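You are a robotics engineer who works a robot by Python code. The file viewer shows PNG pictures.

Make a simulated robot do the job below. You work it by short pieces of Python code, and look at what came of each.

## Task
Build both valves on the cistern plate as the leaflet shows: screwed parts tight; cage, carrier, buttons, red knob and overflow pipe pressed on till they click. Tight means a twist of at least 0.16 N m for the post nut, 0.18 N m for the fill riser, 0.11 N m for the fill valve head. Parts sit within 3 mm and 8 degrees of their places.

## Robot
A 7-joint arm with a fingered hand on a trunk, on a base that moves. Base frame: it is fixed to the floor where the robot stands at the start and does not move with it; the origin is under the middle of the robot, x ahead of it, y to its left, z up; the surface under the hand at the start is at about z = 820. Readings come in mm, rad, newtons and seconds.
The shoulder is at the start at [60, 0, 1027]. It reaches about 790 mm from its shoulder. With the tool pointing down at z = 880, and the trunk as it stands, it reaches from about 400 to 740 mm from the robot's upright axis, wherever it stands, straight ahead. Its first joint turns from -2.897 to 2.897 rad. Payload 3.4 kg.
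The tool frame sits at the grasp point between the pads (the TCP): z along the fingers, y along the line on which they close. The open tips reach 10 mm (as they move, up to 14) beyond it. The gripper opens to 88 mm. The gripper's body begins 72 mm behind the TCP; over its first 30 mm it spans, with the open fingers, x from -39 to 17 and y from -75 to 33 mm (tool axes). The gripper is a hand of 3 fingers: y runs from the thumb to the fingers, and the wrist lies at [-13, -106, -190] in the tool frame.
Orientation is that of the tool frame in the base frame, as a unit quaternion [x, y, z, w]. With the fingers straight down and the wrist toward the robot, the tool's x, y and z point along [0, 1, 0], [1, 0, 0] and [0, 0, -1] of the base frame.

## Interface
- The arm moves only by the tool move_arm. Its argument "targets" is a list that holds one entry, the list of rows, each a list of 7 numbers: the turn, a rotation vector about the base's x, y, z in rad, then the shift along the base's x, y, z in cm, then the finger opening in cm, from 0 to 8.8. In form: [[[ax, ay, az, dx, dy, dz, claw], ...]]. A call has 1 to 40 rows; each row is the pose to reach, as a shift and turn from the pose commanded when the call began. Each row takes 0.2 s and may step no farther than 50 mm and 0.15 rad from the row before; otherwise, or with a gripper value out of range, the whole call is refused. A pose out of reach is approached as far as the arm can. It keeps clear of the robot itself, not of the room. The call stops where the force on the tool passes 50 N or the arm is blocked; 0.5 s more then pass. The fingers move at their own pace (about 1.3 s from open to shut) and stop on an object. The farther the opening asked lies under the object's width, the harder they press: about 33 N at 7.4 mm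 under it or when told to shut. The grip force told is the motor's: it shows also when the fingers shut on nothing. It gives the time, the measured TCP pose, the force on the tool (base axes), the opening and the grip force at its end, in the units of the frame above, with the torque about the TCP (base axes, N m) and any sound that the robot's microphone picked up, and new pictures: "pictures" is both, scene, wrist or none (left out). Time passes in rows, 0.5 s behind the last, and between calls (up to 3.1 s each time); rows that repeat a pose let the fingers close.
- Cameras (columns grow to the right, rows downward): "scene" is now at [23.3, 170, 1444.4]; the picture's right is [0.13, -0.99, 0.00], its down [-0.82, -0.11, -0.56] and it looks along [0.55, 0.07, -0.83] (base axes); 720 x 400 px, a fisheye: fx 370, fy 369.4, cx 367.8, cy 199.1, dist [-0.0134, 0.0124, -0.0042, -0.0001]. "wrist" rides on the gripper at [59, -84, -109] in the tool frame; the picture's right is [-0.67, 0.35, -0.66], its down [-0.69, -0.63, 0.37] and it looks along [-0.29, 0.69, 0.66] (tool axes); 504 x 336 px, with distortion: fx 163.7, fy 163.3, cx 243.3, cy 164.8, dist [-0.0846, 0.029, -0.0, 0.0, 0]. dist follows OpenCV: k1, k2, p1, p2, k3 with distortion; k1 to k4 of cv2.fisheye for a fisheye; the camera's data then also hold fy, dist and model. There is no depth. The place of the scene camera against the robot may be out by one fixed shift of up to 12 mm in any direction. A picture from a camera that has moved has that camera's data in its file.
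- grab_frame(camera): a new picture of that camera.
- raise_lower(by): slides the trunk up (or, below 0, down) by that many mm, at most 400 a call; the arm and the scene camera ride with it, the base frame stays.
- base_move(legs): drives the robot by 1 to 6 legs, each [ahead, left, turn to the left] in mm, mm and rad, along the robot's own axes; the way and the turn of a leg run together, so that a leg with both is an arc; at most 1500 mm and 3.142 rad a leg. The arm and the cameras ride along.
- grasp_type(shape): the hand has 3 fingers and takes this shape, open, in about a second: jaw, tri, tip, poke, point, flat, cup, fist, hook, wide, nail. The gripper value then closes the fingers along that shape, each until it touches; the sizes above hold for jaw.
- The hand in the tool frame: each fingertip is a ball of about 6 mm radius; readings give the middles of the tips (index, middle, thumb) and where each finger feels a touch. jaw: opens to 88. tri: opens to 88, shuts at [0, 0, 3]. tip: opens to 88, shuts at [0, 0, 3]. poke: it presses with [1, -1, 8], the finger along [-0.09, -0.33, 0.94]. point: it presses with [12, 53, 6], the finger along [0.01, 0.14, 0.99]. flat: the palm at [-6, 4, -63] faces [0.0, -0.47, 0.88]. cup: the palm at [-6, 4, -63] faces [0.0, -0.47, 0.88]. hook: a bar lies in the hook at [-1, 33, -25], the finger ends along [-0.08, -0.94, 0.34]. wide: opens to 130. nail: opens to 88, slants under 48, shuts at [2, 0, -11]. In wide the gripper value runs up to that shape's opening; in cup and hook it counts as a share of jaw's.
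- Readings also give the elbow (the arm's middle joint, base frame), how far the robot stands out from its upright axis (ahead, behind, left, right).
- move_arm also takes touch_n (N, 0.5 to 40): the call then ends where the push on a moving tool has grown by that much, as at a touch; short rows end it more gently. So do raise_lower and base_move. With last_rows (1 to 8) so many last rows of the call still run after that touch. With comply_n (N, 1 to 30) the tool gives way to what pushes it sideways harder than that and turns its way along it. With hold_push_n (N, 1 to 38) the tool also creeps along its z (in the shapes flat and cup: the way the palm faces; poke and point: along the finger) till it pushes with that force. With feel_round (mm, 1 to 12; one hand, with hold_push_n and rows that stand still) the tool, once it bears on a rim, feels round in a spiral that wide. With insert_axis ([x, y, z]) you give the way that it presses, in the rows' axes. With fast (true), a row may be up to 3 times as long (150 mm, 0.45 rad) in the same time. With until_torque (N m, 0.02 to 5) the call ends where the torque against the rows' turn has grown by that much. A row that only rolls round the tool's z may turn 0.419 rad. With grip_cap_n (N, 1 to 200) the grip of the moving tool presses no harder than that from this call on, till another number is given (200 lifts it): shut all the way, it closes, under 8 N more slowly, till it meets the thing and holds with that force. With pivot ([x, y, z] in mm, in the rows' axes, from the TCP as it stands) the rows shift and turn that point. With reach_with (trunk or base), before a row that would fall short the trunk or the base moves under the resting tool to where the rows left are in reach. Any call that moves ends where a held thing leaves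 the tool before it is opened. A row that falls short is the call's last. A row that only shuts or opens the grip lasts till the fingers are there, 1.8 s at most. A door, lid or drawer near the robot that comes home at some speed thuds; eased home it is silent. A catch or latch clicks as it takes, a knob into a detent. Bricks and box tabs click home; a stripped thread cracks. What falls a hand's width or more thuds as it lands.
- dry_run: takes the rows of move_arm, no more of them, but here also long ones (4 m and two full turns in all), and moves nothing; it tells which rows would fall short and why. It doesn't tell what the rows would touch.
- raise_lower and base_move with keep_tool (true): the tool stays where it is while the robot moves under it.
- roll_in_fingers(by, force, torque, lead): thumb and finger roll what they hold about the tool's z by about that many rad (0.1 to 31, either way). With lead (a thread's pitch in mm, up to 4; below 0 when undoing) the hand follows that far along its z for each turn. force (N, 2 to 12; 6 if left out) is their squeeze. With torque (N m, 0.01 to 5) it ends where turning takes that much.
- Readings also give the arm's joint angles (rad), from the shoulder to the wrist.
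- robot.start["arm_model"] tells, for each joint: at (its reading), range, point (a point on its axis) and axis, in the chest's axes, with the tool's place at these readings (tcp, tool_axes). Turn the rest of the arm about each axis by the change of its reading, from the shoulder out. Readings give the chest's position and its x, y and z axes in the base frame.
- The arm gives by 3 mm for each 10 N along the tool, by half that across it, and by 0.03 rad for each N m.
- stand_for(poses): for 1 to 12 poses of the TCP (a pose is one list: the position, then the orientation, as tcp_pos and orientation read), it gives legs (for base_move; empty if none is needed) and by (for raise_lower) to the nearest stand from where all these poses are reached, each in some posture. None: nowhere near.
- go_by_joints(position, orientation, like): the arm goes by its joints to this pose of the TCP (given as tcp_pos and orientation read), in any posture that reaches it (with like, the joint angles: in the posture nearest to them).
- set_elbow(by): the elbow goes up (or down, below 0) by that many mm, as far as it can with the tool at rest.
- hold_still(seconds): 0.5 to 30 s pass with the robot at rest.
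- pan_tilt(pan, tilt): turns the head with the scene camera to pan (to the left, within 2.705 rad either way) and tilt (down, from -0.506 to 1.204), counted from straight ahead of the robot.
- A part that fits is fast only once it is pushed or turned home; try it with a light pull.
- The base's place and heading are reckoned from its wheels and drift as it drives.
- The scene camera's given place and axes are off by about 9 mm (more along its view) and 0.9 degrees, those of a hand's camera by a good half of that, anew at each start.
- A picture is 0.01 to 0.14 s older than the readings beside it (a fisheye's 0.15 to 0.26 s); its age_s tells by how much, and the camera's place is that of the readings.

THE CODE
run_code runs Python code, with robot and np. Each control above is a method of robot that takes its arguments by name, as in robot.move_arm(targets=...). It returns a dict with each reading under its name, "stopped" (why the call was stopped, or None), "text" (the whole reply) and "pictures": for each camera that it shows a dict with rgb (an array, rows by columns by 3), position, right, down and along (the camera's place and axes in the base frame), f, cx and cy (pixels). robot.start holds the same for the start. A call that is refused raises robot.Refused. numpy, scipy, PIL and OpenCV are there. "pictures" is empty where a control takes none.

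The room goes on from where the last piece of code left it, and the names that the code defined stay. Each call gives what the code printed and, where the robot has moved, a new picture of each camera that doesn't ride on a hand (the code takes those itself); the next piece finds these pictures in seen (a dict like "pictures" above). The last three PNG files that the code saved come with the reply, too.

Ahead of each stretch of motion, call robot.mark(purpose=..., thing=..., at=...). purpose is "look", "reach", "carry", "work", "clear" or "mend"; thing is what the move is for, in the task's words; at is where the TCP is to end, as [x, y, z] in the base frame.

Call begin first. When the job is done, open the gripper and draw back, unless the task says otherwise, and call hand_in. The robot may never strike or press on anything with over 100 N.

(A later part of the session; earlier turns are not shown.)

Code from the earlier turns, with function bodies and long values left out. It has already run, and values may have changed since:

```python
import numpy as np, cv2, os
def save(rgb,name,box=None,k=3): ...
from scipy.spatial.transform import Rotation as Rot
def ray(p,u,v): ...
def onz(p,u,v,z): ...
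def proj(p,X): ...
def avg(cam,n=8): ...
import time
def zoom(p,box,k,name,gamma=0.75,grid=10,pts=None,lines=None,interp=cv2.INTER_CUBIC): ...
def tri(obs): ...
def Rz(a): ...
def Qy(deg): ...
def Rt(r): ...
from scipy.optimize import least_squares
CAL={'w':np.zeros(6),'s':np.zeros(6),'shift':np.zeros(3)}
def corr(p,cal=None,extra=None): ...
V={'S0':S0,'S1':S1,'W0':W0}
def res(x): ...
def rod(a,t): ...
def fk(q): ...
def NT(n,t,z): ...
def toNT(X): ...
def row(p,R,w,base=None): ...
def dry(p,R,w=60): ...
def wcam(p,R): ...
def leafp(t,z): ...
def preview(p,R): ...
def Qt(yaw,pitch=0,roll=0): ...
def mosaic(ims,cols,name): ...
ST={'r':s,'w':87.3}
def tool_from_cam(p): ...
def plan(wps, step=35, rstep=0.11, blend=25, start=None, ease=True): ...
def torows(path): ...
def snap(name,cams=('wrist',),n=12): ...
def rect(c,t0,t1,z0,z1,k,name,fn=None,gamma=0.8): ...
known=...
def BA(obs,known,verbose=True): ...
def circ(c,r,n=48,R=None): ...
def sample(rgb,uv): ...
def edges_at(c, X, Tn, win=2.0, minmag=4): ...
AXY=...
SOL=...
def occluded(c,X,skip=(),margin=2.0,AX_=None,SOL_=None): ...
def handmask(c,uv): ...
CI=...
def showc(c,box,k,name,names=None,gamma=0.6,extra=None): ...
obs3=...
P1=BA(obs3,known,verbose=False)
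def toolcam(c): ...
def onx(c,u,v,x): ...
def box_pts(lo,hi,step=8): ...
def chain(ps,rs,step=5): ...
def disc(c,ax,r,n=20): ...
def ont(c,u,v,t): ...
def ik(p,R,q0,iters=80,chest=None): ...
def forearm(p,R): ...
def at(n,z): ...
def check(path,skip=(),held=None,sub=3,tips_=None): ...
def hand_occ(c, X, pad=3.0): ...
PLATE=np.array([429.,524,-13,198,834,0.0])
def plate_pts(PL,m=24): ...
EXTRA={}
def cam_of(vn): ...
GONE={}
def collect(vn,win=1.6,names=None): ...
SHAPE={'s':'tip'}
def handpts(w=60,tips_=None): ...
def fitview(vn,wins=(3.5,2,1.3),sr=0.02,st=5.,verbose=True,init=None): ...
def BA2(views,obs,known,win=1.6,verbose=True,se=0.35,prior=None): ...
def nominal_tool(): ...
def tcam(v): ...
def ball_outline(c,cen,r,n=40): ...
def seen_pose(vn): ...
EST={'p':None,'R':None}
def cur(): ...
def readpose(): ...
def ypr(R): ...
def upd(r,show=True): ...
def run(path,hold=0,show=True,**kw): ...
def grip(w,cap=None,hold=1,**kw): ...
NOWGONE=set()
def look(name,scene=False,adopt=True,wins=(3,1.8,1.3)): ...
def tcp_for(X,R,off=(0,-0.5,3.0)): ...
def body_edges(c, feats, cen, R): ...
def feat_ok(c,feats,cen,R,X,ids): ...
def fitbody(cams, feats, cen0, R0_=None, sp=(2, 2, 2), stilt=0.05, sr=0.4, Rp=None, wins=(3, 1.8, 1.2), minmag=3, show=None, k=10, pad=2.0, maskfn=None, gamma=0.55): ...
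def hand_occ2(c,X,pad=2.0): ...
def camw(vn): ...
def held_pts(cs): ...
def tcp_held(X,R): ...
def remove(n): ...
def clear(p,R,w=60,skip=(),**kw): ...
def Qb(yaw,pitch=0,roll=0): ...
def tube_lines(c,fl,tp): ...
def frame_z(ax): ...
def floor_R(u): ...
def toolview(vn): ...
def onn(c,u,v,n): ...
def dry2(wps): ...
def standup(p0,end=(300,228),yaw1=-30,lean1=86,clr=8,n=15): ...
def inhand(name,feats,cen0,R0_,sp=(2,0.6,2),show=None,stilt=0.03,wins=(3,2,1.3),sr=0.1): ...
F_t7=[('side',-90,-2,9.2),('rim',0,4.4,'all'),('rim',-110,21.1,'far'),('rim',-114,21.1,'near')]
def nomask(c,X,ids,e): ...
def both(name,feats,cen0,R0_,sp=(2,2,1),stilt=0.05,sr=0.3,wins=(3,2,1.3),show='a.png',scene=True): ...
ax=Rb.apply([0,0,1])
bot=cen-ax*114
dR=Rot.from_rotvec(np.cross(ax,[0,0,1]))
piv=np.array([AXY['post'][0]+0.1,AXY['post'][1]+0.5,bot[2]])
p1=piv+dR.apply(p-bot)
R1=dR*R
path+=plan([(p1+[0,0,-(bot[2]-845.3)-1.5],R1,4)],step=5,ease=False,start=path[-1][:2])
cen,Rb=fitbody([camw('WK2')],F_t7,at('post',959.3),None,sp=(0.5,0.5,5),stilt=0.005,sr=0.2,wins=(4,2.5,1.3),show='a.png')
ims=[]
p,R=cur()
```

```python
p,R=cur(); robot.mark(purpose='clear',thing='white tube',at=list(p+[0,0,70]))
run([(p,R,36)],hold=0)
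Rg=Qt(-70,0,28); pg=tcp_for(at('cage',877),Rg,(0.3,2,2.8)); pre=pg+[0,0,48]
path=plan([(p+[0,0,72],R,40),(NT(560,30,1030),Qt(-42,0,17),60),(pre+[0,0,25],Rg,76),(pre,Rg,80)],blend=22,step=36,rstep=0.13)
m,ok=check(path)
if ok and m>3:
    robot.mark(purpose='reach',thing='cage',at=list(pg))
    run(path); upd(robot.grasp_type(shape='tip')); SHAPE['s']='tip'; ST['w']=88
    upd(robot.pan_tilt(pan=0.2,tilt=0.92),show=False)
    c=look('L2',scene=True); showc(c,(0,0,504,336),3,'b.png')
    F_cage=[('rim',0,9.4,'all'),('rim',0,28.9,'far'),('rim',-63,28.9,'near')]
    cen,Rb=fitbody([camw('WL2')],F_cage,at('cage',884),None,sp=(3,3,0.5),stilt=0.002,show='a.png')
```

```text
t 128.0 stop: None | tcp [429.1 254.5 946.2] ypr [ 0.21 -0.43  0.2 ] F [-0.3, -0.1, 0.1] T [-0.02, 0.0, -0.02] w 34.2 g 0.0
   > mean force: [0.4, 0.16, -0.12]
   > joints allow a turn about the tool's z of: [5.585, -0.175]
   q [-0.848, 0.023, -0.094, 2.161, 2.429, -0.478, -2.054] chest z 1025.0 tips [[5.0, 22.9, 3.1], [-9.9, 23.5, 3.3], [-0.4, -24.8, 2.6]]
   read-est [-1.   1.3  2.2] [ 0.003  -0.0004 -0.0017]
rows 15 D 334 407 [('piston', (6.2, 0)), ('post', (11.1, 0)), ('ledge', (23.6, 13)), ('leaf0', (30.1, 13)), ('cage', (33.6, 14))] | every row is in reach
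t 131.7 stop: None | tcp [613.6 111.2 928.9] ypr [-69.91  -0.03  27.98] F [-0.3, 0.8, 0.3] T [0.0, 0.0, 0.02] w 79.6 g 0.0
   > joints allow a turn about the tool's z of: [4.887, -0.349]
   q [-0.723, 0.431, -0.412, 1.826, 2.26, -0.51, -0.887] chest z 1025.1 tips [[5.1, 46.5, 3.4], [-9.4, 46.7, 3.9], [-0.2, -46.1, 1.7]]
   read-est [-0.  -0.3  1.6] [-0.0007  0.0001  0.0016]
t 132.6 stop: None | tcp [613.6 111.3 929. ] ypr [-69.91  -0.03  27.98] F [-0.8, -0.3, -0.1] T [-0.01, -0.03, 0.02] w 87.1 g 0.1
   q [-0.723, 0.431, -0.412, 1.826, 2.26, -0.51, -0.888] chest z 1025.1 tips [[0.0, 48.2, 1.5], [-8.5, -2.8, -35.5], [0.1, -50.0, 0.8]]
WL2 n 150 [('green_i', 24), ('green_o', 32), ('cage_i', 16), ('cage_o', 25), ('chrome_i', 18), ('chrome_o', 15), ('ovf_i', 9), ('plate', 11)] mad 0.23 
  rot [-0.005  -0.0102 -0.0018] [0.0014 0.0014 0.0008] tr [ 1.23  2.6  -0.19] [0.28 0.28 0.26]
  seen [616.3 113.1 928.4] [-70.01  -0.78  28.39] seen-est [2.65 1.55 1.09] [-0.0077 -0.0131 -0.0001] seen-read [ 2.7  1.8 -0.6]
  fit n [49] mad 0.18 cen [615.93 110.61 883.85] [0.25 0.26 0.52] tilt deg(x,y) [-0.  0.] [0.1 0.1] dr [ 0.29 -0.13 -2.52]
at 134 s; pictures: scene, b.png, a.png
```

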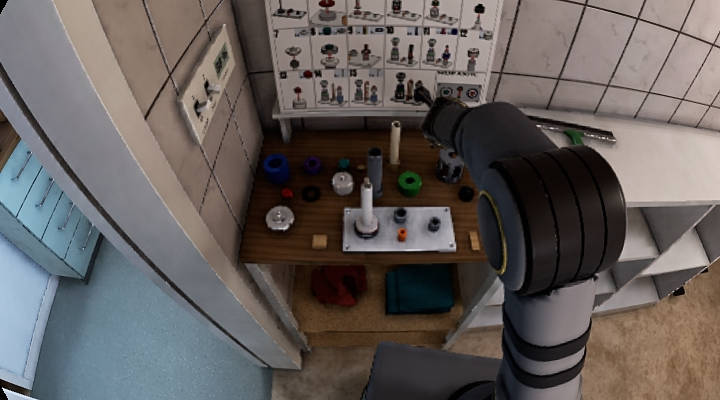

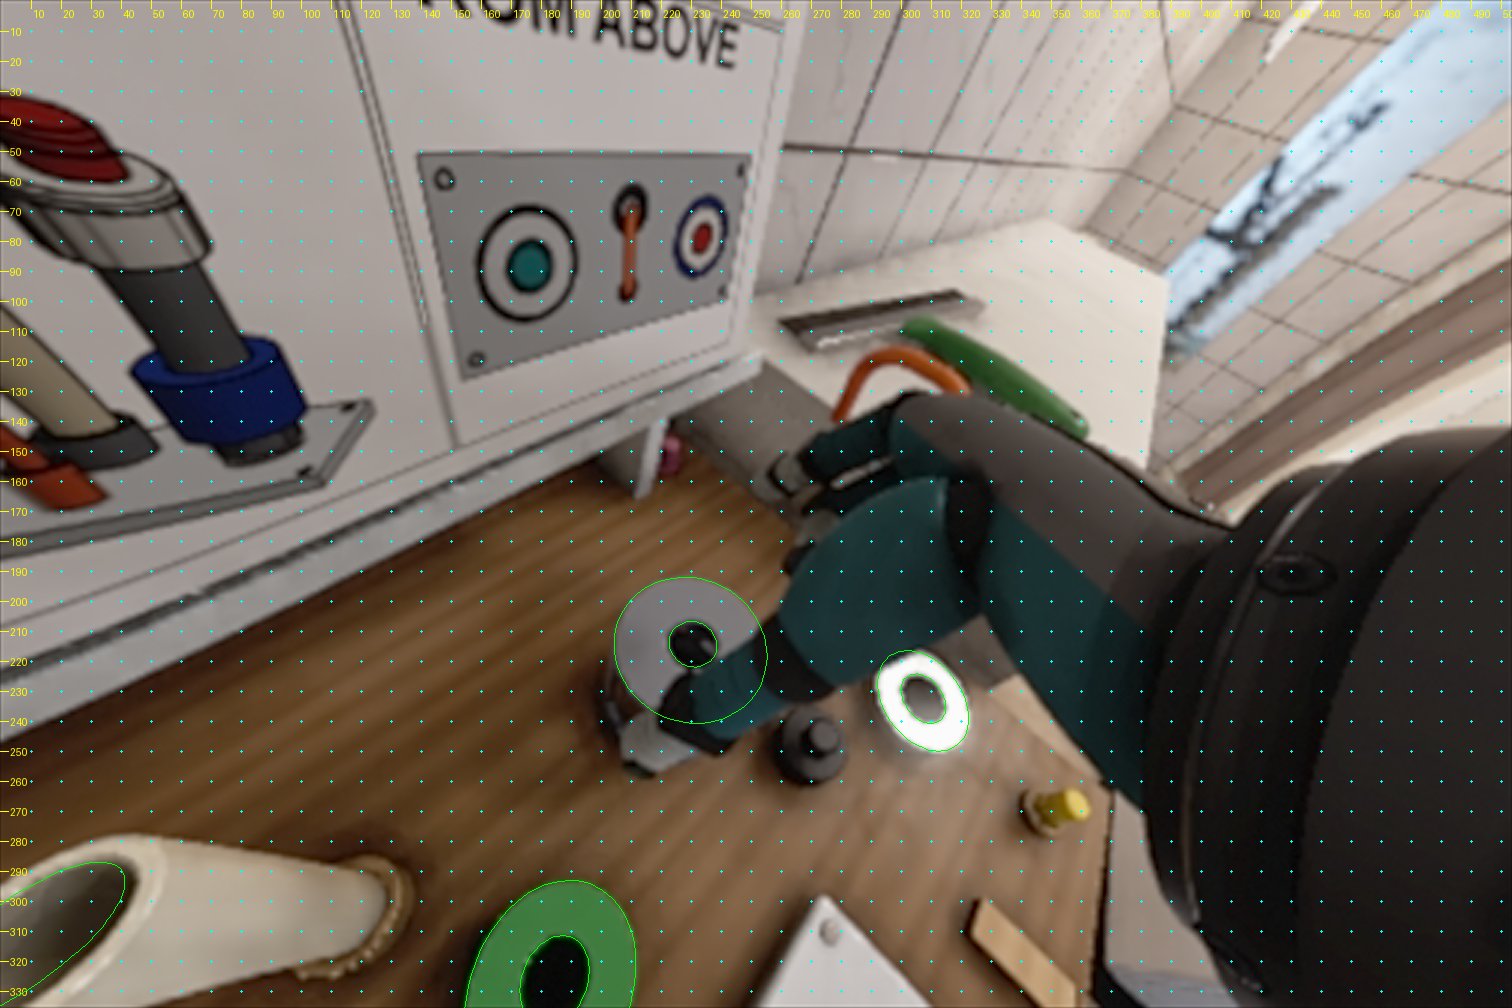

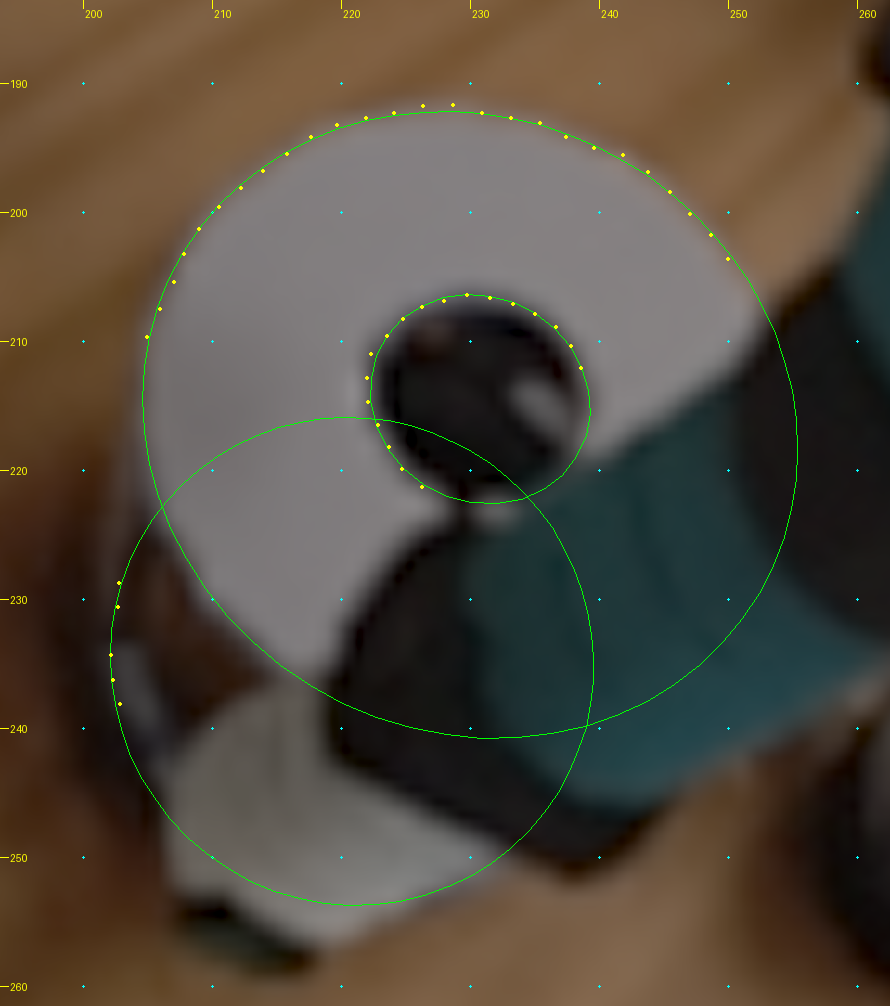

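```python
PWT,RWT=nominal_tool(); print(PWT)
def read_prior(vn):
    v=V[vn]
    if v['model']=='fisheye': return np.zeros(6)
    st_=v['state']; R=Rt(st_); pos=np.array(st_['tcp_pos'])+R.apply(PWT); M=R.as_matrix()@RWT; M0=np.stack([v['right'],v['down'],v['along']],1)
    return 0.5*np.r_[Rot.from_matrix(M@M0.T).as_rotvec(),pos-v['position']]
DRIFT=np.zeros(3)
def drift_extra(vn,dr):
    if V[vn]['state']['clock']<110: return np.zeros(6)
    pos=np.array(V[vn]['position']); d=Rz(dr[2]).apply(pos-[450,200,0])+[450,200,0]-pos+[dr[0],dr[1],0]
    return np.r_[0,0,dr[2],d]
def BA3(views,obs,known,win=1.3,verbose=True,se=0.4):
    D={v:collect(v,win) for v in views}
    parts=sorted({CI[n][0] for v in views for n,*_ in D[v] if n!='plate'}); cn=sorted({n for v in views for n,*_ in D[v] if n!='plate'})
    obs=[o for o in obs if o[0] in views and not o[1].startswith('L') or (o[0] in views and o[1] in('LledgeL','LledgeR','Lred'))]; cnt={}
    for o in obs: cnt[o[1]]=cnt.get(o[1],0)+1
    obs=[o for o in obs if cnt[o[1]]>1 and o[1] not in parts]; known=[k for k in known if k[0] in views and k[0][0]=='S']
    pn=sorted({o[1] for o in obs}); pi={n:i for i,n in enumerate(pn)}
    G={v:(np.array([pi[o[1]] for o in obs if o[0]==v],int),np.array([o[2] for o in obs if o[0]==v],float).reshape(-1,2),np.array([o[3] for o in obs if o[0]==v],float)) for v in views}
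    nv=len(views); o1=18; o2=o1+6*nv; o3=o2+2*len(parts); o4=o3+2*len(cn); o5=o4+6
    x0=np.concatenate([CAL['w'],CAL['s'],CAL['shift'],DRIFT]+[EXTRA.get(v,np.zeros(6)) for v in views]+[AXY[p] for p in parts]+[CI[n][1:] for n in cn]+[PLATE]+[P1[n] for n in pn]).astype(float)
    pa={p:i for i,p in enumerate(parts)}; ci={n:i for i,n in enumerate(cn)}; RP=np.array([read_prior(v) for v in views])
    pre={}
    for v in views:
        idx=[];cs_=[];pl=[];E_=[];N_=[];Ep=[];Np=[]
        for n,a,e,nr in D[v]:
            if n=='plate': pl=a;Ep=[e];Np=[nr]
            else: idx.append(np.tile([pa[CI[n][0]],ci[n]],(len(a),1))); cs_.append(np.c_[np.cos(a),np.sin(a)]); E_.append(e); N_.append(nr)
        pre[v]=(np.vstack(idx),np.vstack(cs_),np.array(pl,int),np.vstack(E_+Ep),np.vstack(N_+Np))
    def rview(x,k):
        v=views[k]; cal={'w':x[:6],'s':x[6:12],'shift':x[12:15]}; E=x[o1+6*k:o1+6*k+6]; A=x[o2:o3].reshape(-1,2); Cc=x[o3:o4].reshape(-1,2); P=x[o5:].reshape(-1,3)
        c=corr(V[v],cal,E); idx,cs_,pl,E_,N_=pre[v]; X=np.c_[A[idx[:,0]]+Cc[idx[:,1],1:]*cs_,Cc[idx[:,1],0]]
        if len(pl): X=np.vstack([X,plate_pts(x[o4:o5])[0][pl]])
        dE=E-RP[k]-drift_extra(v,x[15:18]); r=[dE[:3]/0.0018,dE[3:]/0.75,((proj(c,X)-E_)*N_).sum(1)/se]
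        i,uv,sg=G[v]
        if len(i): r.append(((proj(c,P[i])-uv)/sg[:,None]).ravel())
        for vv,X,uv,sg in known:
            if vv==v: r.append((proj(c,X)[0]-uv)/sg)
        return np.concatenate(r)
    def rpri(x):
        Cc=x[o3:o4].reshape(-1,2)
        return np.r_[x[:3]/0.006,x[3:6]/3.5,x[6:9]/0.012,x[9:12]/6,x[12:15]/6,x[15:18]/[2,2,0.005],(x[o2:o5]-x0[o2:o5])/np.r_[np.full(o5-o2-6,20.),0.01,3,3,3,20,0.02],[(Cc[ci[n],0]-Cc[ci[n[:-2]+'_i'],0])/0.3 for n in cn if n.endswith('_o') and n[:-2]+'_i' in ci]]
    x=x0.copy(); h=np.full(len(x),1e-3); h[[0,1,2,6,7,8,17]]=1e-5
    for k in range(nv): h[o1+6*k:o1+6*k+3]=1e-5
    h[o4+5]=1e-5
    for it in range(5):
        H=np.zeros((len(x),len(x))); g=np.zeros(len(x)); cost=0
        for k in range(-1,nv):
            if k<0: f=rpri; cols=list(range(18))+list(range(o2,o5))
            else:
                f=lambda y,k=k: rview(y,k); idx=pre[views[k]][0]
                cols=(list(range(6)) if views[k][0]=='W' else list(range(6,15)))+[15,16,17]+list(range(o1+6*k,o1+6*k+6))+[o2+2*i+j for i in set(idx[:,0]) for j in(0,1)]+[o3+2*i+j for i in set(idx[:,1]) for j in(0,1)]+list(range(o4,o5))+[o5+3*i+j for i in set(G[views[k]][0]) for j in range(3)]
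            r0=f(x); J=np.zeros((len(r0),len(cols)))
            for j,cc in enumerate(cols): y=x.copy(); y[cc]+=h[cc]; J[:,j]=(f(y)-r0)/h[cc]
            w=1/np.sqrt(1+r0**2)
            if k<0: w[:]=1
            else: w[:6]=1
            H[np.ix_(cols,cols)]+=J.T@(J*w[:,None]); g[cols]+=J.T@(w*r0); cost+=(w*r0**2).sum()
        x-=np.linalg.solve(H+1e-9*np.eye(len(x)),g)
    sd=np.sqrt(np.diag(np.linalg.inv(H+1e-9*np.eye(len(x)))))
    CAL.update(w=x[:6].copy(),s=x[6:12].copy(),shift=x[12:15].copy()); DRIFT[:]=x[15:18]
    for k,v in enumerate(views): EXTRA[v]=x[o1+6*k:o1+6*k+6].copy()
    old={p:AXY[p].copy() for p in parts}
    for p in parts: AXY[p]=x[o2:o3].reshape(-1,2)[pa[p]].copy()
    AXY['seat']=AXY['piston']=AXY['post']
    for n in cn: CI[n][1:]=[float(u) for u in x[o3:o4].reshape(-1,2)[ci[n]]]
    PLATE[:]=x[o4:o5]
    for n in pn: P1[n]=x[o5:].reshape(-1,3)[pi[n]].copy()
    print('cost',round(cost,1),'\nw',x[:6].round(4),sd[:6].round(4),'\ns',x[6:15].round(4),'drift',DRIFT.round(4),'cam in tool',tcam(V['W0'])['position'].round(2))
    if verbose:
        for k,v in enumerate(views): q=rview(x,k); print(v,len(q),'mad',np.median(np.abs(q[6:]*se)).round(2),'dev',(q[:3]*.0018).round(4),(q[3:6]*.75).round(1))
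        for n in cn: print(n,AXY[CI[n][0]].round(1),(AXY[CI[n][0]]-old[CI[n][0]]).round(1),'z,r',np.round(CI[n][1:],1),sd[o3:o4].reshape(-1,2)[ci[n]].round(1))
        print('plate',PLATE.round(3))
for k in ('WE','WF','WG','WH','WI'): GONE[k]={'seal'}
fitview('SL2',sr=0.004,st=2,verbose=False)
vs=['W0','WA','WB','WC','WD','WE','WF','WH','WI','WJ','WK','WH2','WJ2','WK2','WL2','S0','S1','SA','SL','SH2','SL2']
t0=time.time(); BA3(vs,obs3,known,verbose=False); BA3(vs,obs3,known); print(time.time()-t0)
```

```text
[  58.98187972  -84.34303069 -110.03994201]
cost 1990.2 
w [-0.0008  0.0035  0.0007 -1.1391  1.4957  1.307 ] [0.0011 0.001  0.0012 0.5582 0.5569 0.6889] 
s [-0.0173 -0.0091 -0.0144  2.7529  5.5386  3.2454  1.4279 -0.5521 -4.7287] drift [1.0874 0.7218 0.001 ] cam in tool [  58.35  -84.77 -107.88]
cost 1978.3 
w [ 0.0001  0.0033  0.0006 -1.2358  1.7113  1.145 ] [0.0011 0.001  0.0012 0.559  0.561  0.6901] 
s [-0.0164 -0.009  -0.0146  2.9296  5.7041  2.8008  1.1618 -0.1579 -5.5249] drift [1.0154 0.7019 0.001 ] cam in tool [  58.31  -85.06 -107.85]
W0 435 mad 0.14 dev [ 0.      0.001  -0.0017] [-0.8  0.4  0.8]
WA 224 mad 0.14 dev [0.0009 0.0012 0.0014] [ 0.6  0.2 -0.3]
WB 416 mad 0.17 dev [0.0002 0.0011 0.0005] [-0.2 -0.2  0.5]
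WC 187 mad 0.14 dev [-0.0001  0.0004  0.0004] [-0.2 -0.  -0.7]
WD 225 mad 0.16 dev [-0.      0.     -0.0003] [0.3 0.  0.6]
WE 226 mad 0.18 dev [0.0002 0.0005 0.0003] [-0.2  1.2  0.4]
WF 271 mad 0.14 dev [-0.0014 -0.0005  0.0016] [ 0.5 -0.2  0.4]
WH 267 mad 0.14 dev [ 0.0004 -0.0014  0.0007] [ 0.1 -0.5 -0.4]
WI 205 mad 0.16 dev [-0.0011  0.0001 -0.0008] [ 0.8 -0.6 -0. ]
WJ 310 mad 0.17 dev [ 0.0006  0.     -0.0006] [ 0.3 -0.2  0.2]
WK 277 mad 0.13 dev [ 0.0006 -0.0011  0.    ] [-0.1 -0.3 -0.3]
WH2 246 mad 0.13 dev [-0.001   0.0001 -0.0007] [-0.1  0.2 -0.4]
WJ2 254 mad 0.15 dev [-0.0019 -0.0013 -0.0017] [-0.3 -0.1  0.5]
WK2 260 mad 0.16 dev [0.0003 0.0001 0.    ] [ 0.3 -0.7 -0.2]
WL2 158 mad 0.16 dev [-0.0003 -0.0025 -0.0001] [ 0.6  1.4 -0.5]
S0 344 mad 0.18 dev [-0.0001  0.     -0.0004] [-0.3  0.1  0.1]
S1 330 mad 0.18 dev [-0.0003  0.0012  0.0002] [-0.  -0.2  0.1]
SA 340 mad 0.17 dev [-0.0009 -0.0003  0.0001] [0.2 0.5 0.1]
SL 249 mad 0.21 dev [ 0.0004 -0.0012  0.0004] [0.6 0.2 0.1]
SH2 271 mad 0.22 dev [ 0.0007  0.0002 -0.0006] [-0.3 -0.5 -0.1]
SL2 227 mad 0.24 dev [0.0001 0.0006 0.0003] [-0.1 -0.2 -0.5]
blue_i [533.5 479.8] [-0.3  0.1] z,r [858.6  14.8] [1.  0.1]
blue_o [533.5 479.8] [-0.3  0.1] z,r [858.8  26.9] [1.  0.1]
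cage_i [616. 112.] [0.  0.1] z,r [881.3   9.3] [1.  0.1]
cage_o [616. 112.] [0.  0.1] z,r [881.4  28.7] [1.  0.1]
carrier_o [414.5 429. ] [-0.3  0. ] z,r [838.9  27.8] [1.  0.1]
chrome_i [544.4   2.3] [0.1 0. ] z,r [833.   12.5] [1.  0.1]
chrome_o [544.4   2.3] [0.1 0. ] z,r [833.2  25.9] [1.1 0.1]
green_i [556.5 192.1] [-0.   0.2] z,r [845.5   9.7] [1.  0.1]
green_o [556.5 192.1] [-0.   0.2] z,r [845.9  23.5] [1.  0.1]
head_o [528.4 328.7] [-0.2  0.2] z,r [846.8  20.5] [1.  0.1]
inlet_i [461.1 128.6] [0.3 0.2] z,r [854.4   7.6] [1.  0.1]
knob_o [481.4 438.7] [-0.4  0. ] z,r [833.7  10.1] [1.  0.1]
osock_i [468.2 196.3] [-0.1  0.1] z,r [851.8   9.5] [1.  0.1]
ovf_i [606.6 235.2] [-0.2  0.1] z,r [948.2   5.8] [0.9 0.1]
purple_i [566.8 408.6] [-0.3  0.2] z,r [836.8   9.2] [1.  0.1]
purple_o [566.8 408.6] [-0.3  0.2] z,r [837.1  18.7] [1.  0.1]
riser_i [529.6 262.1] [-0.3  0.2] z,r [941.2  10.6] [0.9 0.1]
seal_i [387.4 338.4] [-0.2  0.1] z,r [832.7   4.2] [1.1 0.2]
seal_o [387.4 338.4] [-0.2  0.1] z,r [832.9  21.7] [1.  0.1]
seat_o [432.2 257.1] [-0.1  0.2] z,r [841.1  24.8] [1.4 0.1]
teal_o [583.4 340.5] [-0.3  0.2] z,r [836.8  11.3] [1.1 0.2]
washer_i [495.8 390.2] [-0.3  0.1] z,r [822.6   9.7] [1.  0.1]
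washer_o [495.8 390.2] [-0.3  0.1] z,r [823.9  19.4] [1.  0.1]
wtube_f [445.9 355.1] [-0.2  0.1] z,r [824.1  21. ] [1.  0.1]
wtube_i [445.9 355.1] [-0.2  0.1] z,r [934.1   4.4] [0.9 0.1]
plate [428.399 527.987 -13.744 200.026 831.014   0.004]
25.22782874107361
at 134 s; pictures: none, as the robot has not moved
```

```python
def fitview(vn,wins=(3.5,2,1.3),sr=0.002,st=0.9,verbose=True,se=0.45):
    E0=read_prior(vn)+drift_extra(vn,DRIFT); EXTRA[vn]=E0.copy()
    for win in wins:
        D=collect(vn,win); PX=plate_pts(PLATE)[0]; Xs=[]
        if not D: print('no features'); return cam_of(vn)
        for n,a,e,nr in D:
            if n=='plate': Xs.append(PX[a])
            else: pt,z,rr=CI[n]; Xs.append(np.c_[AXY[pt]+rr*np.c_[np.cos(a),np.sin(a)],np.full(len(a),z)])
        X=np.vstack(Xs); E=np.vstack([d[2] for d in D]); N=np.vstack([d[3] for d in D])
        def f(x):
            q=((proj(corr(V[vn],CAL,x),X)-E)*N).sum(1)/se; q=np.sign(q)*np.sqrt(2*(np.sqrt(1+q*q)-1))
            return np.r_[q,(x-E0)[:3]/sr,(x-E0)[3:]/st]
        so=least_squares(f,EXTRA[vn],x_scale='jac'); EXTRA[vn]=so.x
    sd=np.sqrt(np.diag(np.linalg.inv(so.jac.T@so.jac)))
    if verbose: print(' ',vn,'n',len(X),len(D),'mad',np.median(np.abs(so.fun[:-6]*se)).round(2),'rot',(so.x-E0)[:3].round(4),'tr',(so.x-E0)[3:].round(1),sd[3:].round(2))
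    return cam_of(vn)
def readpose(): return np.array(ST['r']['tcp_pos'],float)+[DRIFT[0],DRIFT[1],0],Rz(DRIFT[2])*Rot.from_quat(ST['r']['orientation'])
def look(name,scene=False,adopt=True,wins=(3,1.8,1.3)):
    snap(name,('wrist','scene') if scene else ('wrist',)); vn='W'+name; GONE[vn]=set(NOWGONE); GONE['S'+name]=set(NOWGONE); V[vn]['est']=cur()
    fitview(vn,wins=wins); p,R=seen_pose(vn)
    print('  seen',p.round(1),ypr(R),'seen-est',(p-EST['p']).round(2),(R*EST['R'].inv()).as_rotvec().round(4),'seen-read',(p-readpose()[0]).round(1))
    if adopt: EST['p'],EST['R']=p,R
    return cam_of(vn)
cs=[camw(v) for v in('WD','WE','WJ','WK','WI','WF')]+[cam_of('S0'),cam_of('SL')]
cen,Rb=fitbody(cs,[('side',-125,-15,4.0)],at('post',983),None,sp=(2,2,0.01),stilt=0.0005,sr=0.3,wins=(2,1.3),minmag=5)
POST=cen[:2].copy(); print(POST,AXY['post'])
ims=[]
for vn,k in (('WD',14),('WJ',14),('WK',18),('WH',18)):
    c=cam_of(vn); Ls=[]
    for z in (983,970): uv=proj(c,circ([*POST,z],4,24)); Ls.append(np.vstack([uv,uv[:1]]))
    m=proj(c,[*POST,978])[0].round(); hw=int(250/k)
    ims.append(zoom(c,(m[0]-hw,m[1]-hw,m[0]+hw,m[1]+hw),k,None,gamma=0.7,lines=Ls))
c=cam_of('SL2'); m=proj(c,[*POST,915])[0].round(); ims.append(zoom(c,(m[0]-38,m[1]-38,m[0]+38,m[1]+38),6.5,None,gamma=0.8,lines=[proj(c,circ([*POST,z],r_,24)) for z,r_ in((983,4),(958,9),(848,21))]))
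mosaic(ims,3,'a.png')
EST['p'],EST['R']=seen_pose('WL2'); print(EST['p'],ypr(EST['R']),readpose()[0])
```

```text
fit n [14, 44, 105, 98, 109, 37, 102, 96] mad 0.27 cen [431.98 256.46 983.  ] [0.09 0.03 0.01] tilt deg(x,y) [-0.3  0. ] [0.  0.1] dr [-0.01]
[431.97664412 256.45974528] [432.1919614  257.05712612]
[615.26106341 113.42088377 927.96998251] [-69.91  -0.2   28.15] [614.61542556 112.00187517 929.        ]
at 134 s; pictures: a.png
```

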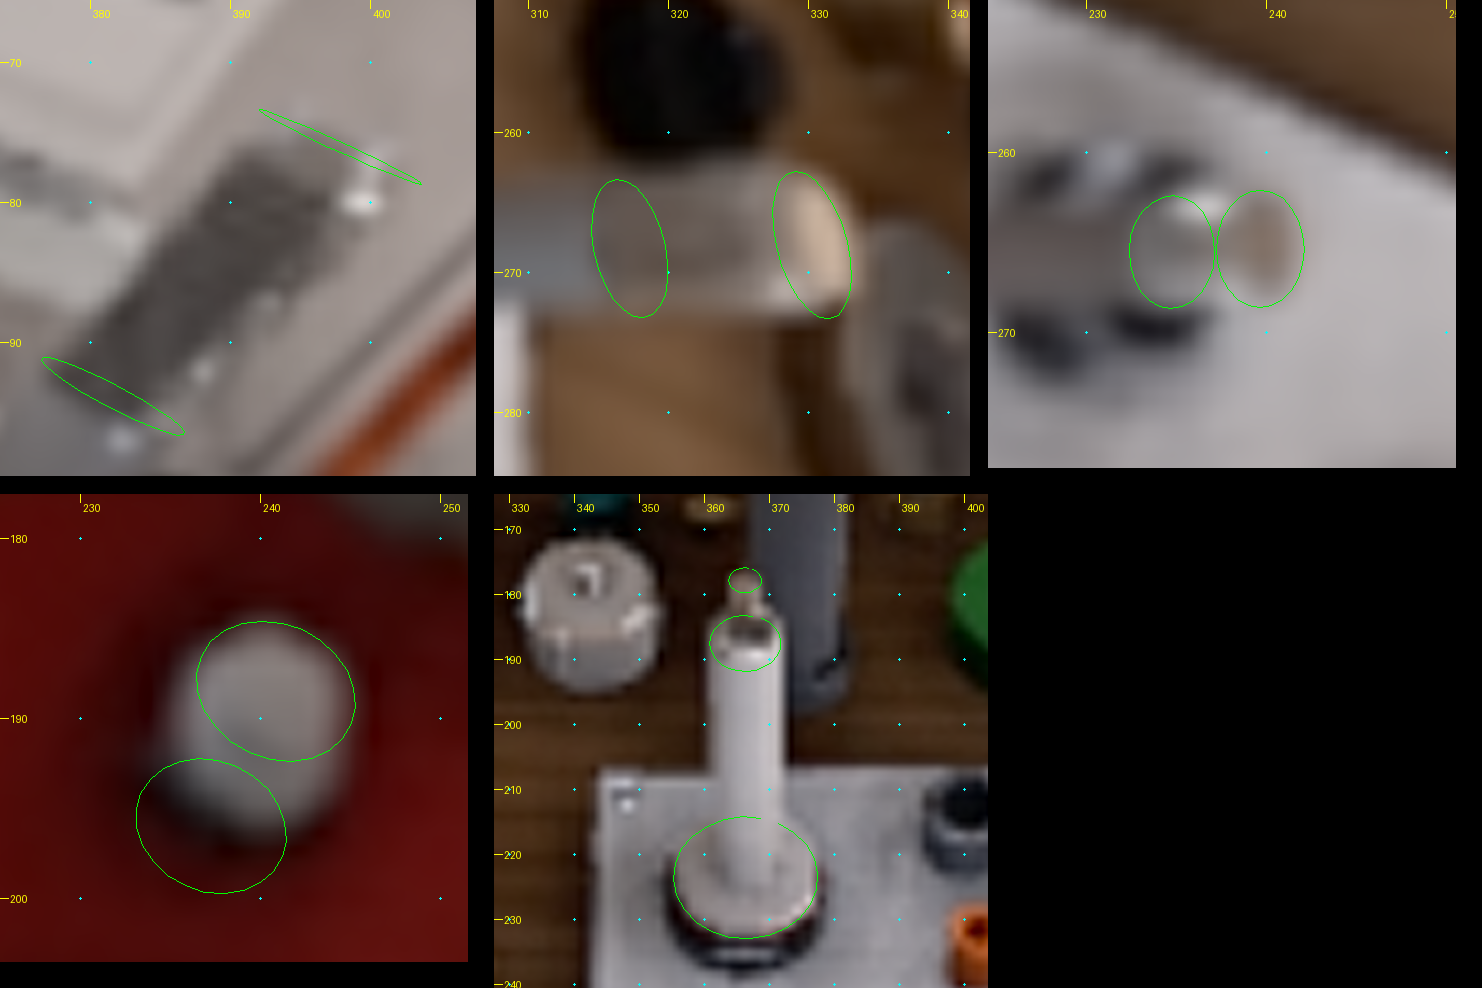

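```python
ZT=820.; AXY['post']=AXY['seat']=AXY['piston']=np.array([432.1,256.7]); PT=983.
SOL['post']=[(4,831,983.5)]; SOL['piston']=[(9.3,844,960),(21,844,849)]; SOL['seat']=[(25,831,841.2),(22,841,844.2)]; SOL['cage']=[(29,820,881.5)]
pg=tcp_for(at('cage',875),Rg,(0.2,0.8,2.8))
path=plan([(pg+[0,0,22],Rg,72),(pg,Rg,70)],step=18,blend=8); m,ok=check(path)
if ok and m>2:
    run(path); r=grip(40,cap=5,hold=1); remove('cage'); p,R=cur()
    HELD={'p':R.inv().apply(at('cage',881.4)-p),'R':R.inv()}
    if r['width']>44:
        run(plan([(p+[0,0,10],R,40)],step=5,ease=False),hold=3)
        F_cage=[('rim',0,9.7,'all'),('rim',0,28.8,'far'),('rim',-62,28.8,'near')]
        c=look('M2'); p,R=cur()
        cen,Rb=fitbody([camw('WM2')],F_cage[:2],p+R.apply(HELD['p']),None,sp=(2,2,0.7),stilt=0.04,sr=0.15,show='a.png'); print(R.inv().apply(cen-p),HELD['p'])
        zoom(c,(170,130,300,270),7,'b.png',gamma=0.55,lines=[proj(c,circ(cen-Rb.apply([0,0,62]),28.8,48,Rb))])
```

```text
rows 5 D 400 405 [('cage', (4.0, 4)), ('ledge', (29.0, 0)), ('leaf0', (36.6, 0)), ('green', (38.1, 4)), ('hookbase', (44.4, 2))] | every row is in reach
t 135.4 stop: None | tcp [614.11542556 111.90187517 877.        ] ypr [-69.72  -0.1   28.1 ] F [-0.3, -0.1, 0.2] T [0.01, 0.03, 0.0] w 72.7 g 3.3
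   > joints allow a turn about the tool's z of: [4.887, -0.175]
   q [-0.768, 0.555, -0.468, 1.859, 2.143, -0.401, -0.686] chest z 1025.1 tips [[-0.1, 37.8, 4.7], [-7.9, -3.1, -40.1], [-0.2, -39.5, 3.1]]
   read-est [-0.2  0.  -0.4] [-0.0004 -0.0024  0.0048]
t 136.6 stop: None | tcp [614.11542556 111.70187517 876.8       ] ypr [-69.72   0.05  28.  ] F [-0.7, 0.7, -0.3] T [0.0, 0.03, -0.02] w 55.6 g 5.0
   > mean force: [0.09, -0.35, -0.07]
   > touch: [[-0.8, 27.3, 3.9], -, [-0.2, -30.3, 3.2]]
   > joints allow a turn about the tool's z of: [4.887, -0.175]
   q [-0.768, 0.555, -0.468, 1.859, 2.143, -0.401, -0.686] chest z 1025.1 tips [[-0.9, 30.7, 4.4], [-7.3, -2.5, -44.1], [-0.5, -35.5, 3.3]]
   read-est [-0.2 -0.2 -0.6] [0.0007 0.0005 0.0049]
t 137.7 stop: None | tcp [612.61542556 110.90187517 887.9       ] ypr [-69.72   0.05  28.  ] F [0.9, -0.4, -0.1] T [-0.02, 0.01, 0.01] w 55.3 g 5.0
   > mean force: [-0.19, 0.37, -0.19]
   > touch: [[0.7, 27.5, 3.7], -, [0.7, -30.8, 3.1]]
   > joints allow a turn about the tool's z of: [4.887, -0.175]
   q [-0.75, 0.525, -0.449, 1.857, 2.161, -0.424, -0.724] chest z 1025.1 tips [[-0.9, 30.7, 4.4], [-6.5, -2.5, -48.4], [-0.5, -35.5, 3.3]]
   read-est [-1.7 -1.   0.5] [0.0007 0.0005 0.0049]
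  WM2 n 90 5 mad 0.19 rot [ 0.0011 -0.001  -0.002 ] tr [1.5 1.  0.5] [0.31 0.27 0.33]
  seen [614.2 111.5 888.3] [-69.89  -0.    28.09] seen-est [-0.08 -0.36  0.87] [ 0.0008 -0.0013  0.0019] seen-read [1.6 0.6 0.4]
  fit n [48] mad 0.27 cen [615.15 112.04 891.53] [0.38 0.48 0.83] tilt deg(x,y) [-0.1 -0.8] [0.7 0.7] dr [ 0.01 -0.11]
[ 2.49091122  0.042839   -2.38965748] [ 3.204618    0.8        -2.85086459]
at 138 s; pictures: scene, a.png, b.png
```

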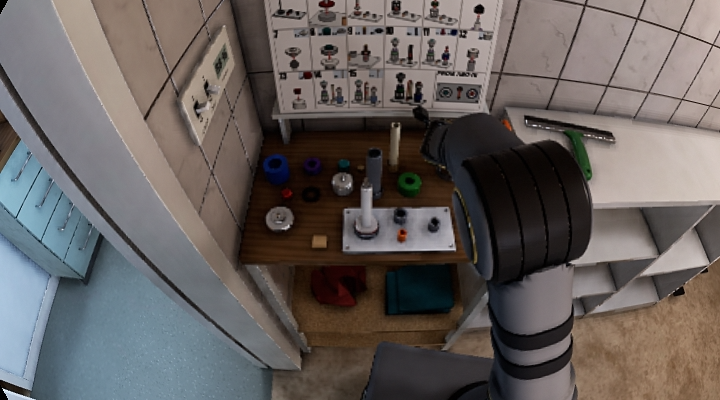

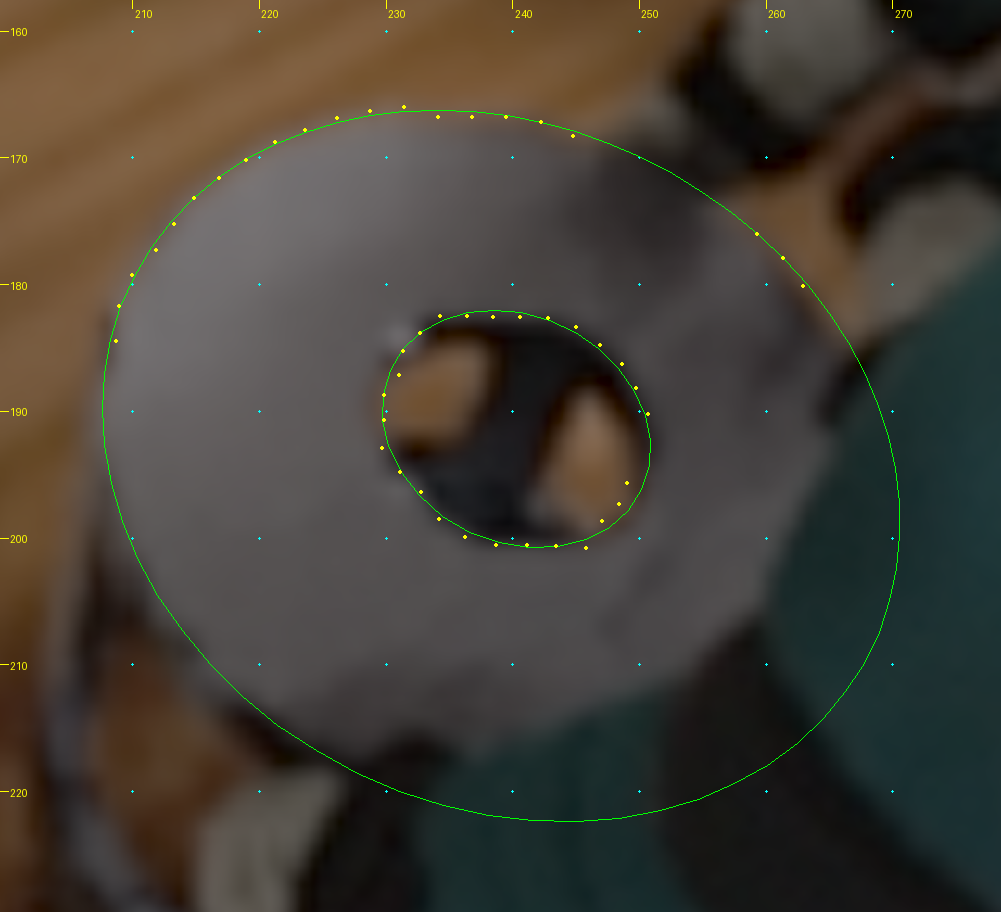

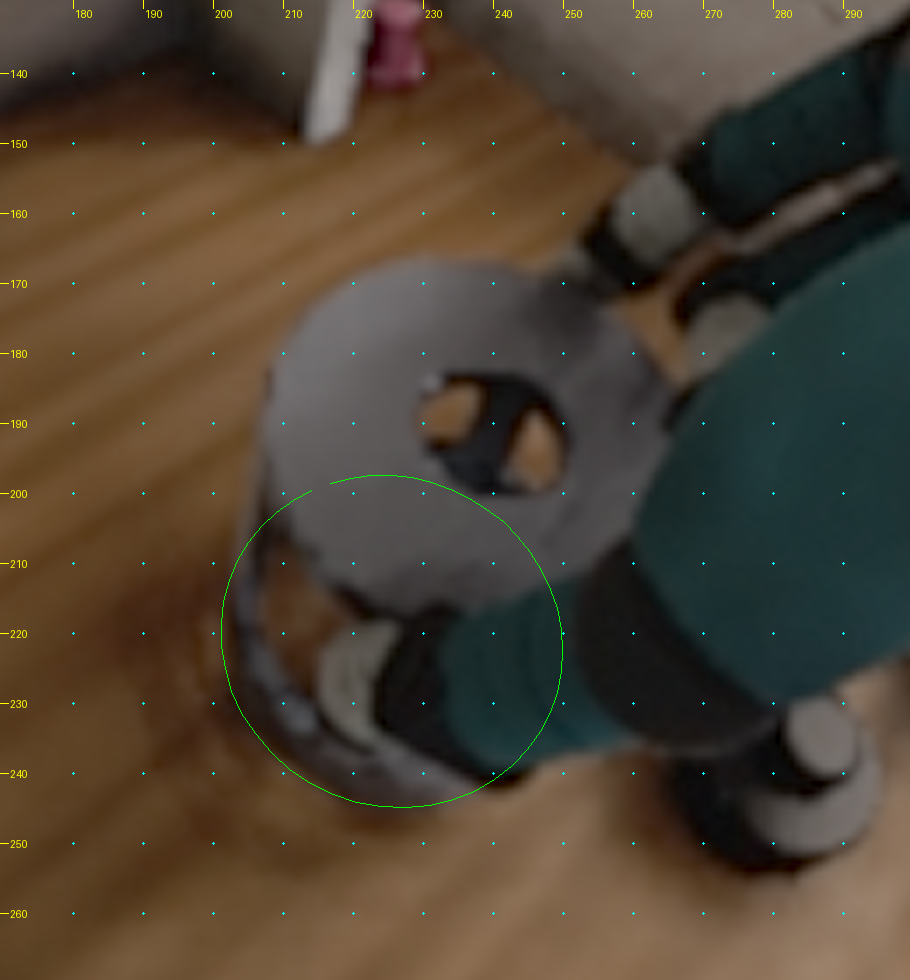

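```python
HELD={'p':R.inv().apply(cen-p),'R':R.inv()}; hp=held_pts([(29,-62,0)])
Rq=Qt(-45,0,28); ph=tcp_held(at('post',PT+62+12),Rq); p1=tcp_held(at('post',PT+10),Rq)
path=plan([(p+[-6,0,45],R,40),(NT(570,10,1010),Qt(-62,0,28),40),(ph+NT(35,-50,8),Rq,40),(ph+[0,0,4],Rq,40),(p1,Rq,40)],step=24,blend=16)
m,ok=check(path,held=hp,tips_=ST['r']['fingertips'])
if ok and m>3:
    robot.mark(purpose='carry',thing='cage',at=list(tcp_held(at('post',893),Rq)))
    r=run(path); c=look('N2',scene=True); p,R=cur()
    cen,Rb=fitbody([camw('WN2')],F_cage[:2],p+R.apply(HELD['p']),None,sp=(2,2,0.5),stilt=0.04,sr=0.15); print(R.inv().apply(cen-p),HELD['p'],'off',cen-at('post',PT))
    zoom(c,(170,130,300,270),7,'b.png',gamma=0.55,lines=[proj(c,circ(cen-Rb.apply([0,0,z]),r_,48,Rb)) for z,r_ in((62,28.8),(0,9.7),(0,28.8))]+[proj(c,circ(at('post',z),r_,32)) for z,r_ in((PT,4),(960,9.2),(849,21))])
```

```text
rows 18 D 319 400 [('table', (12.8, 0)), ('post', (16.4, 13)), ('piston', (17.6, 15)), ('nut', (24.5, 0)), ('ledge', (29.1, 2))] | every row is in reach
t 141.9 stop: None | tcp [429.81542556 256.40187517 990.1       ] ypr [-45.45  -0.21  27.7 ] F [0.0, -0.6, -0.3] T [-0.01, 0.01, -0.02] w 54.7 g 5.0
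   > touch: [[-0.6, 26.7, 4.0], -, [0.2, -29.6, 4.4]]
   > joints allow a turn about the tool's z of: [4.887, -0.698]
   q [-0.901, -0.079, -0.017, 2.213, 2.145, -0.724, -0.838] chest z 1025.1 tips [[-0.9, 30.7, 4.4], [-7.6, -1.5, -48.0], [0.0, -34.0, 3.3]]
   read-est [-1.7  0.6  0.4] [-0.0063 -0.0003 -0.0078]
  WN2 n 243 14 mad 0.16 rot [ 0.0009  0.     -0.0011] tr [ 1.  -0.2 -1. ] [0.39 0.39 0.23]
  seen [430.7 256.2 988.6] [-45.59  -0.14  27.79] seen-est [-0.75  0.36 -1.16] [-0.0043 -0.0001 -0.0103] seen-read [ 0.9 -0.2 -1.5]
  fit n [49] mad 0.27 cen [429.78 257.98 991.82] [0.3  0.21 0.47] tilt deg(x,y) [0.8 7.3] [1.2 0.7] dr [-0.72  0.07]
[ 2.40346197 -1.77549166 -2.41573328] [ 2.49091122  0.042839   -2.38965748] off [-2.31918406  1.28482852  8.81698034]
at 142 s; pictures: scene, b.png
```

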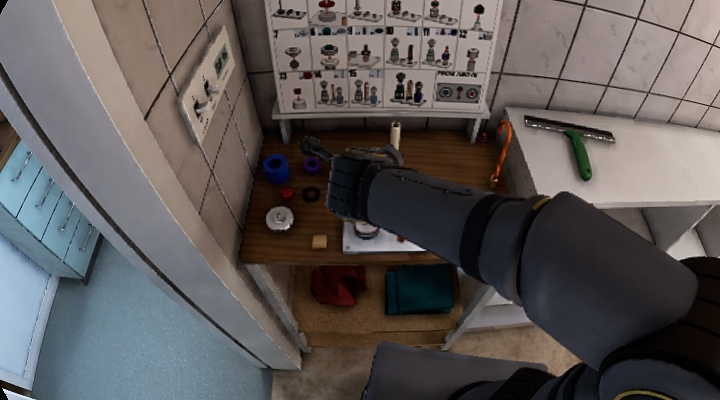

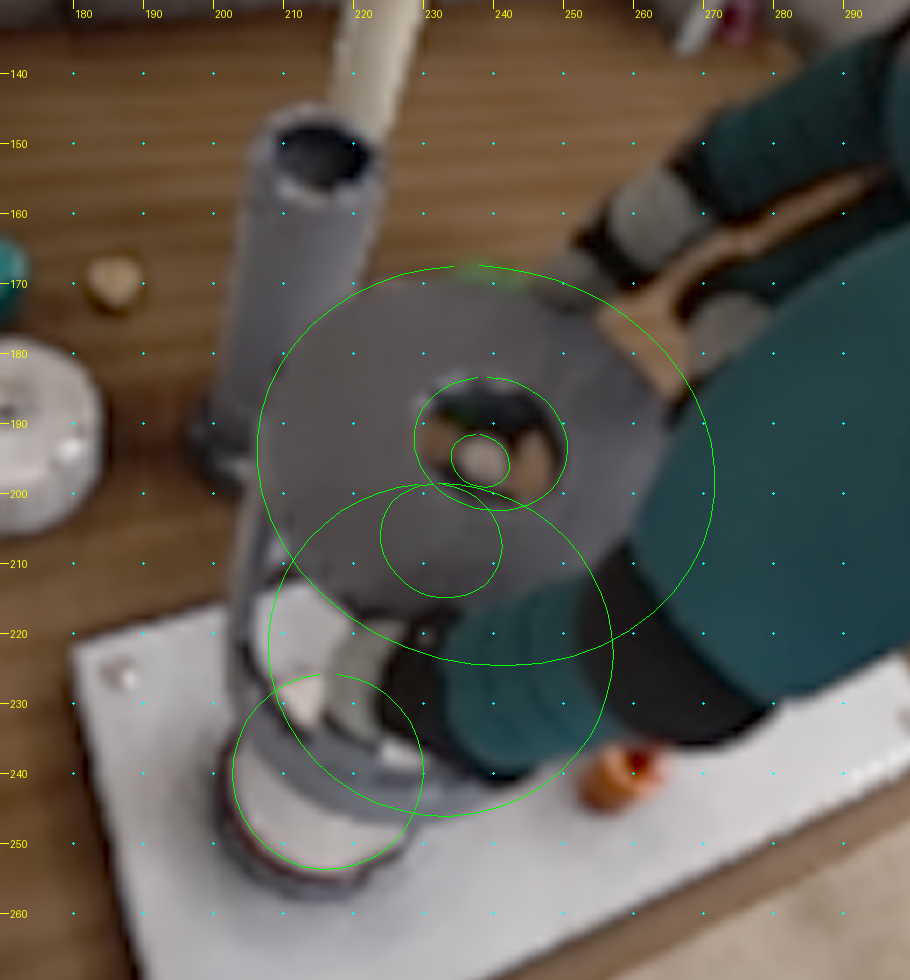

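```python
HELD['p']=np.array([2.45,-0.7,-2.4]); Rq=R
r=run(plan([(tcp_held(at('post',985),Rq),Rq,40),(tcp_held(at('post',968),Rq),Rq,40)],step=8,ease=False,blend=0))
c=look('O2'); p,R=cur(); cen=p+R.apply(HELD['p']); print('off',cen-at('post',960))
zoom(c,(205,160,275,230),14,'b.png',gamma=0.55,lines=[proj(c,circ(cen,r_,48)) for r_ in(9.7,28.8)]+[proj(c,circ(at('post',z),r_,32)) for z,r_ in((PT,4),(960,9.2))])
```

```text
t 143.2 stop: None | tcp [430.41542556 254.70187517 964.4       ] ypr [-45.57  -0.08  27.75] F [0.0, 0.3, 2.7] T [0.03, 0.05, -0.01] w 54.2 g 5.5
   > touch: [[-0.5, 27.2, 3.1], -, [0.8, -30.1, 2.6]]
   > joints allow a turn about the tool's z of: [4.887, -0.524]
   q [-0.892, -0.033, -0.014, 2.25, 2.063, -0.677, -0.737] chest z 1025.2 tips [[-0.9, 30.7, 4.4], [-7.6, -1.5, -48.0], [0.5, -34.0, 3.0]]
   read-est [-1.7 -0.7 -0.3] [-0.0001  0.0014  0.0002]
  WO2 n 262 15 mad 0.2 rot [ 0.0009 -0.0011 -0.0008] tr [1.5 0.3 0.3] [0.35 0.35 0.22]
  seen [431.6 254.9 965.5] [-45.59  -0.16  27.83] seen-est [-0.51 -0.49  0.73] [ 0.0003 -0.0006  0.    ] seen-read [1.2 0.2 1.1]
off [-0.51665869 -0.49534172  8.72716349]
at 143 s; pictures: scene, b.png
```

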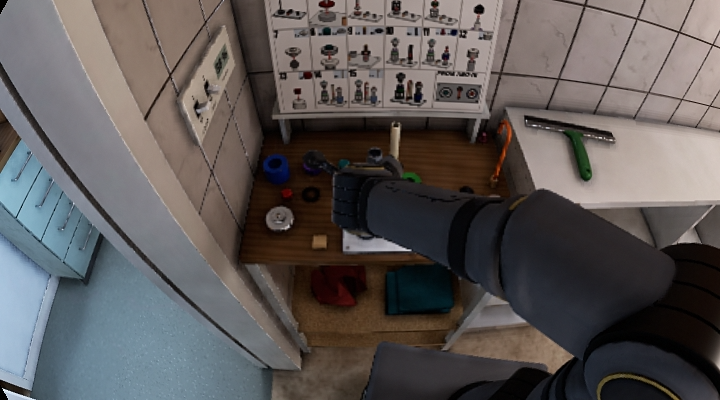

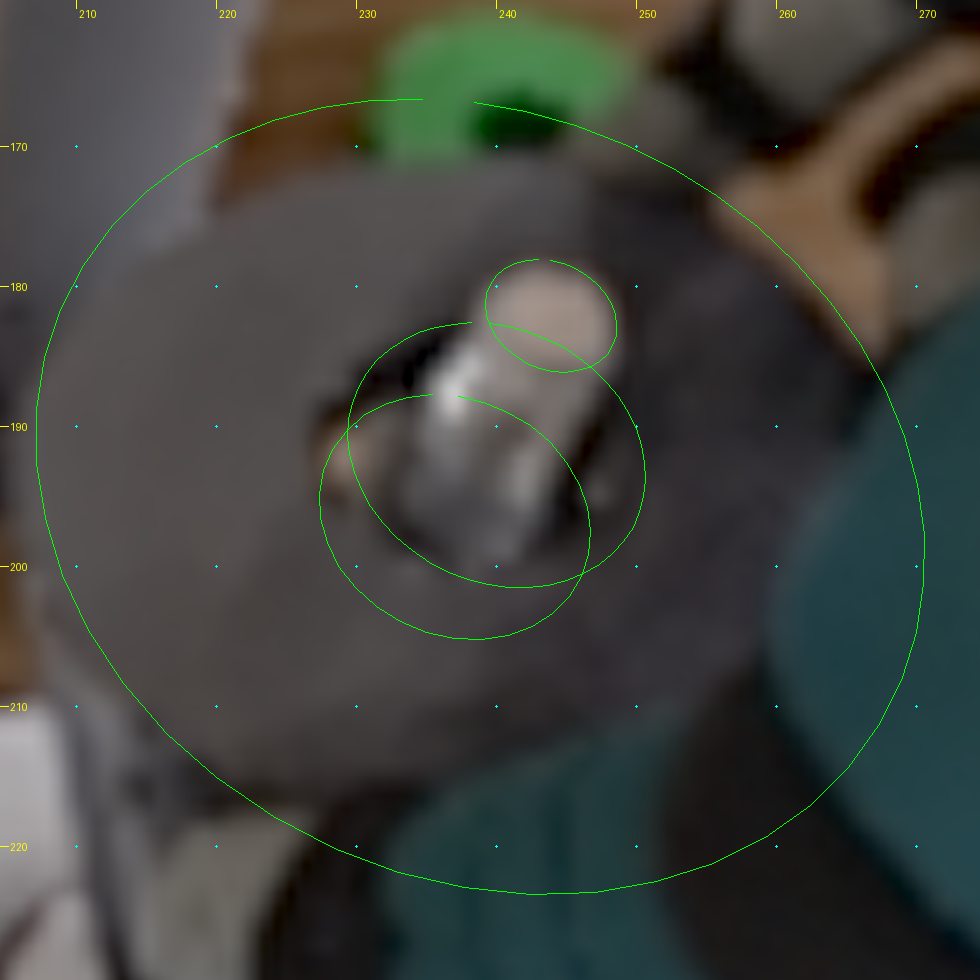

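```python
ims=[]
for vn in ('WM2','WN2','WO2'):
    im=V[vn]['rgb']; ims.append(zoom(np.clip(im*1.7,0,255),(190,155,280,260),5.8,None,gamma=0.9))
mosaic(ims,3,'a.png')
```

```text
at 143 s; pictures: a.png
```

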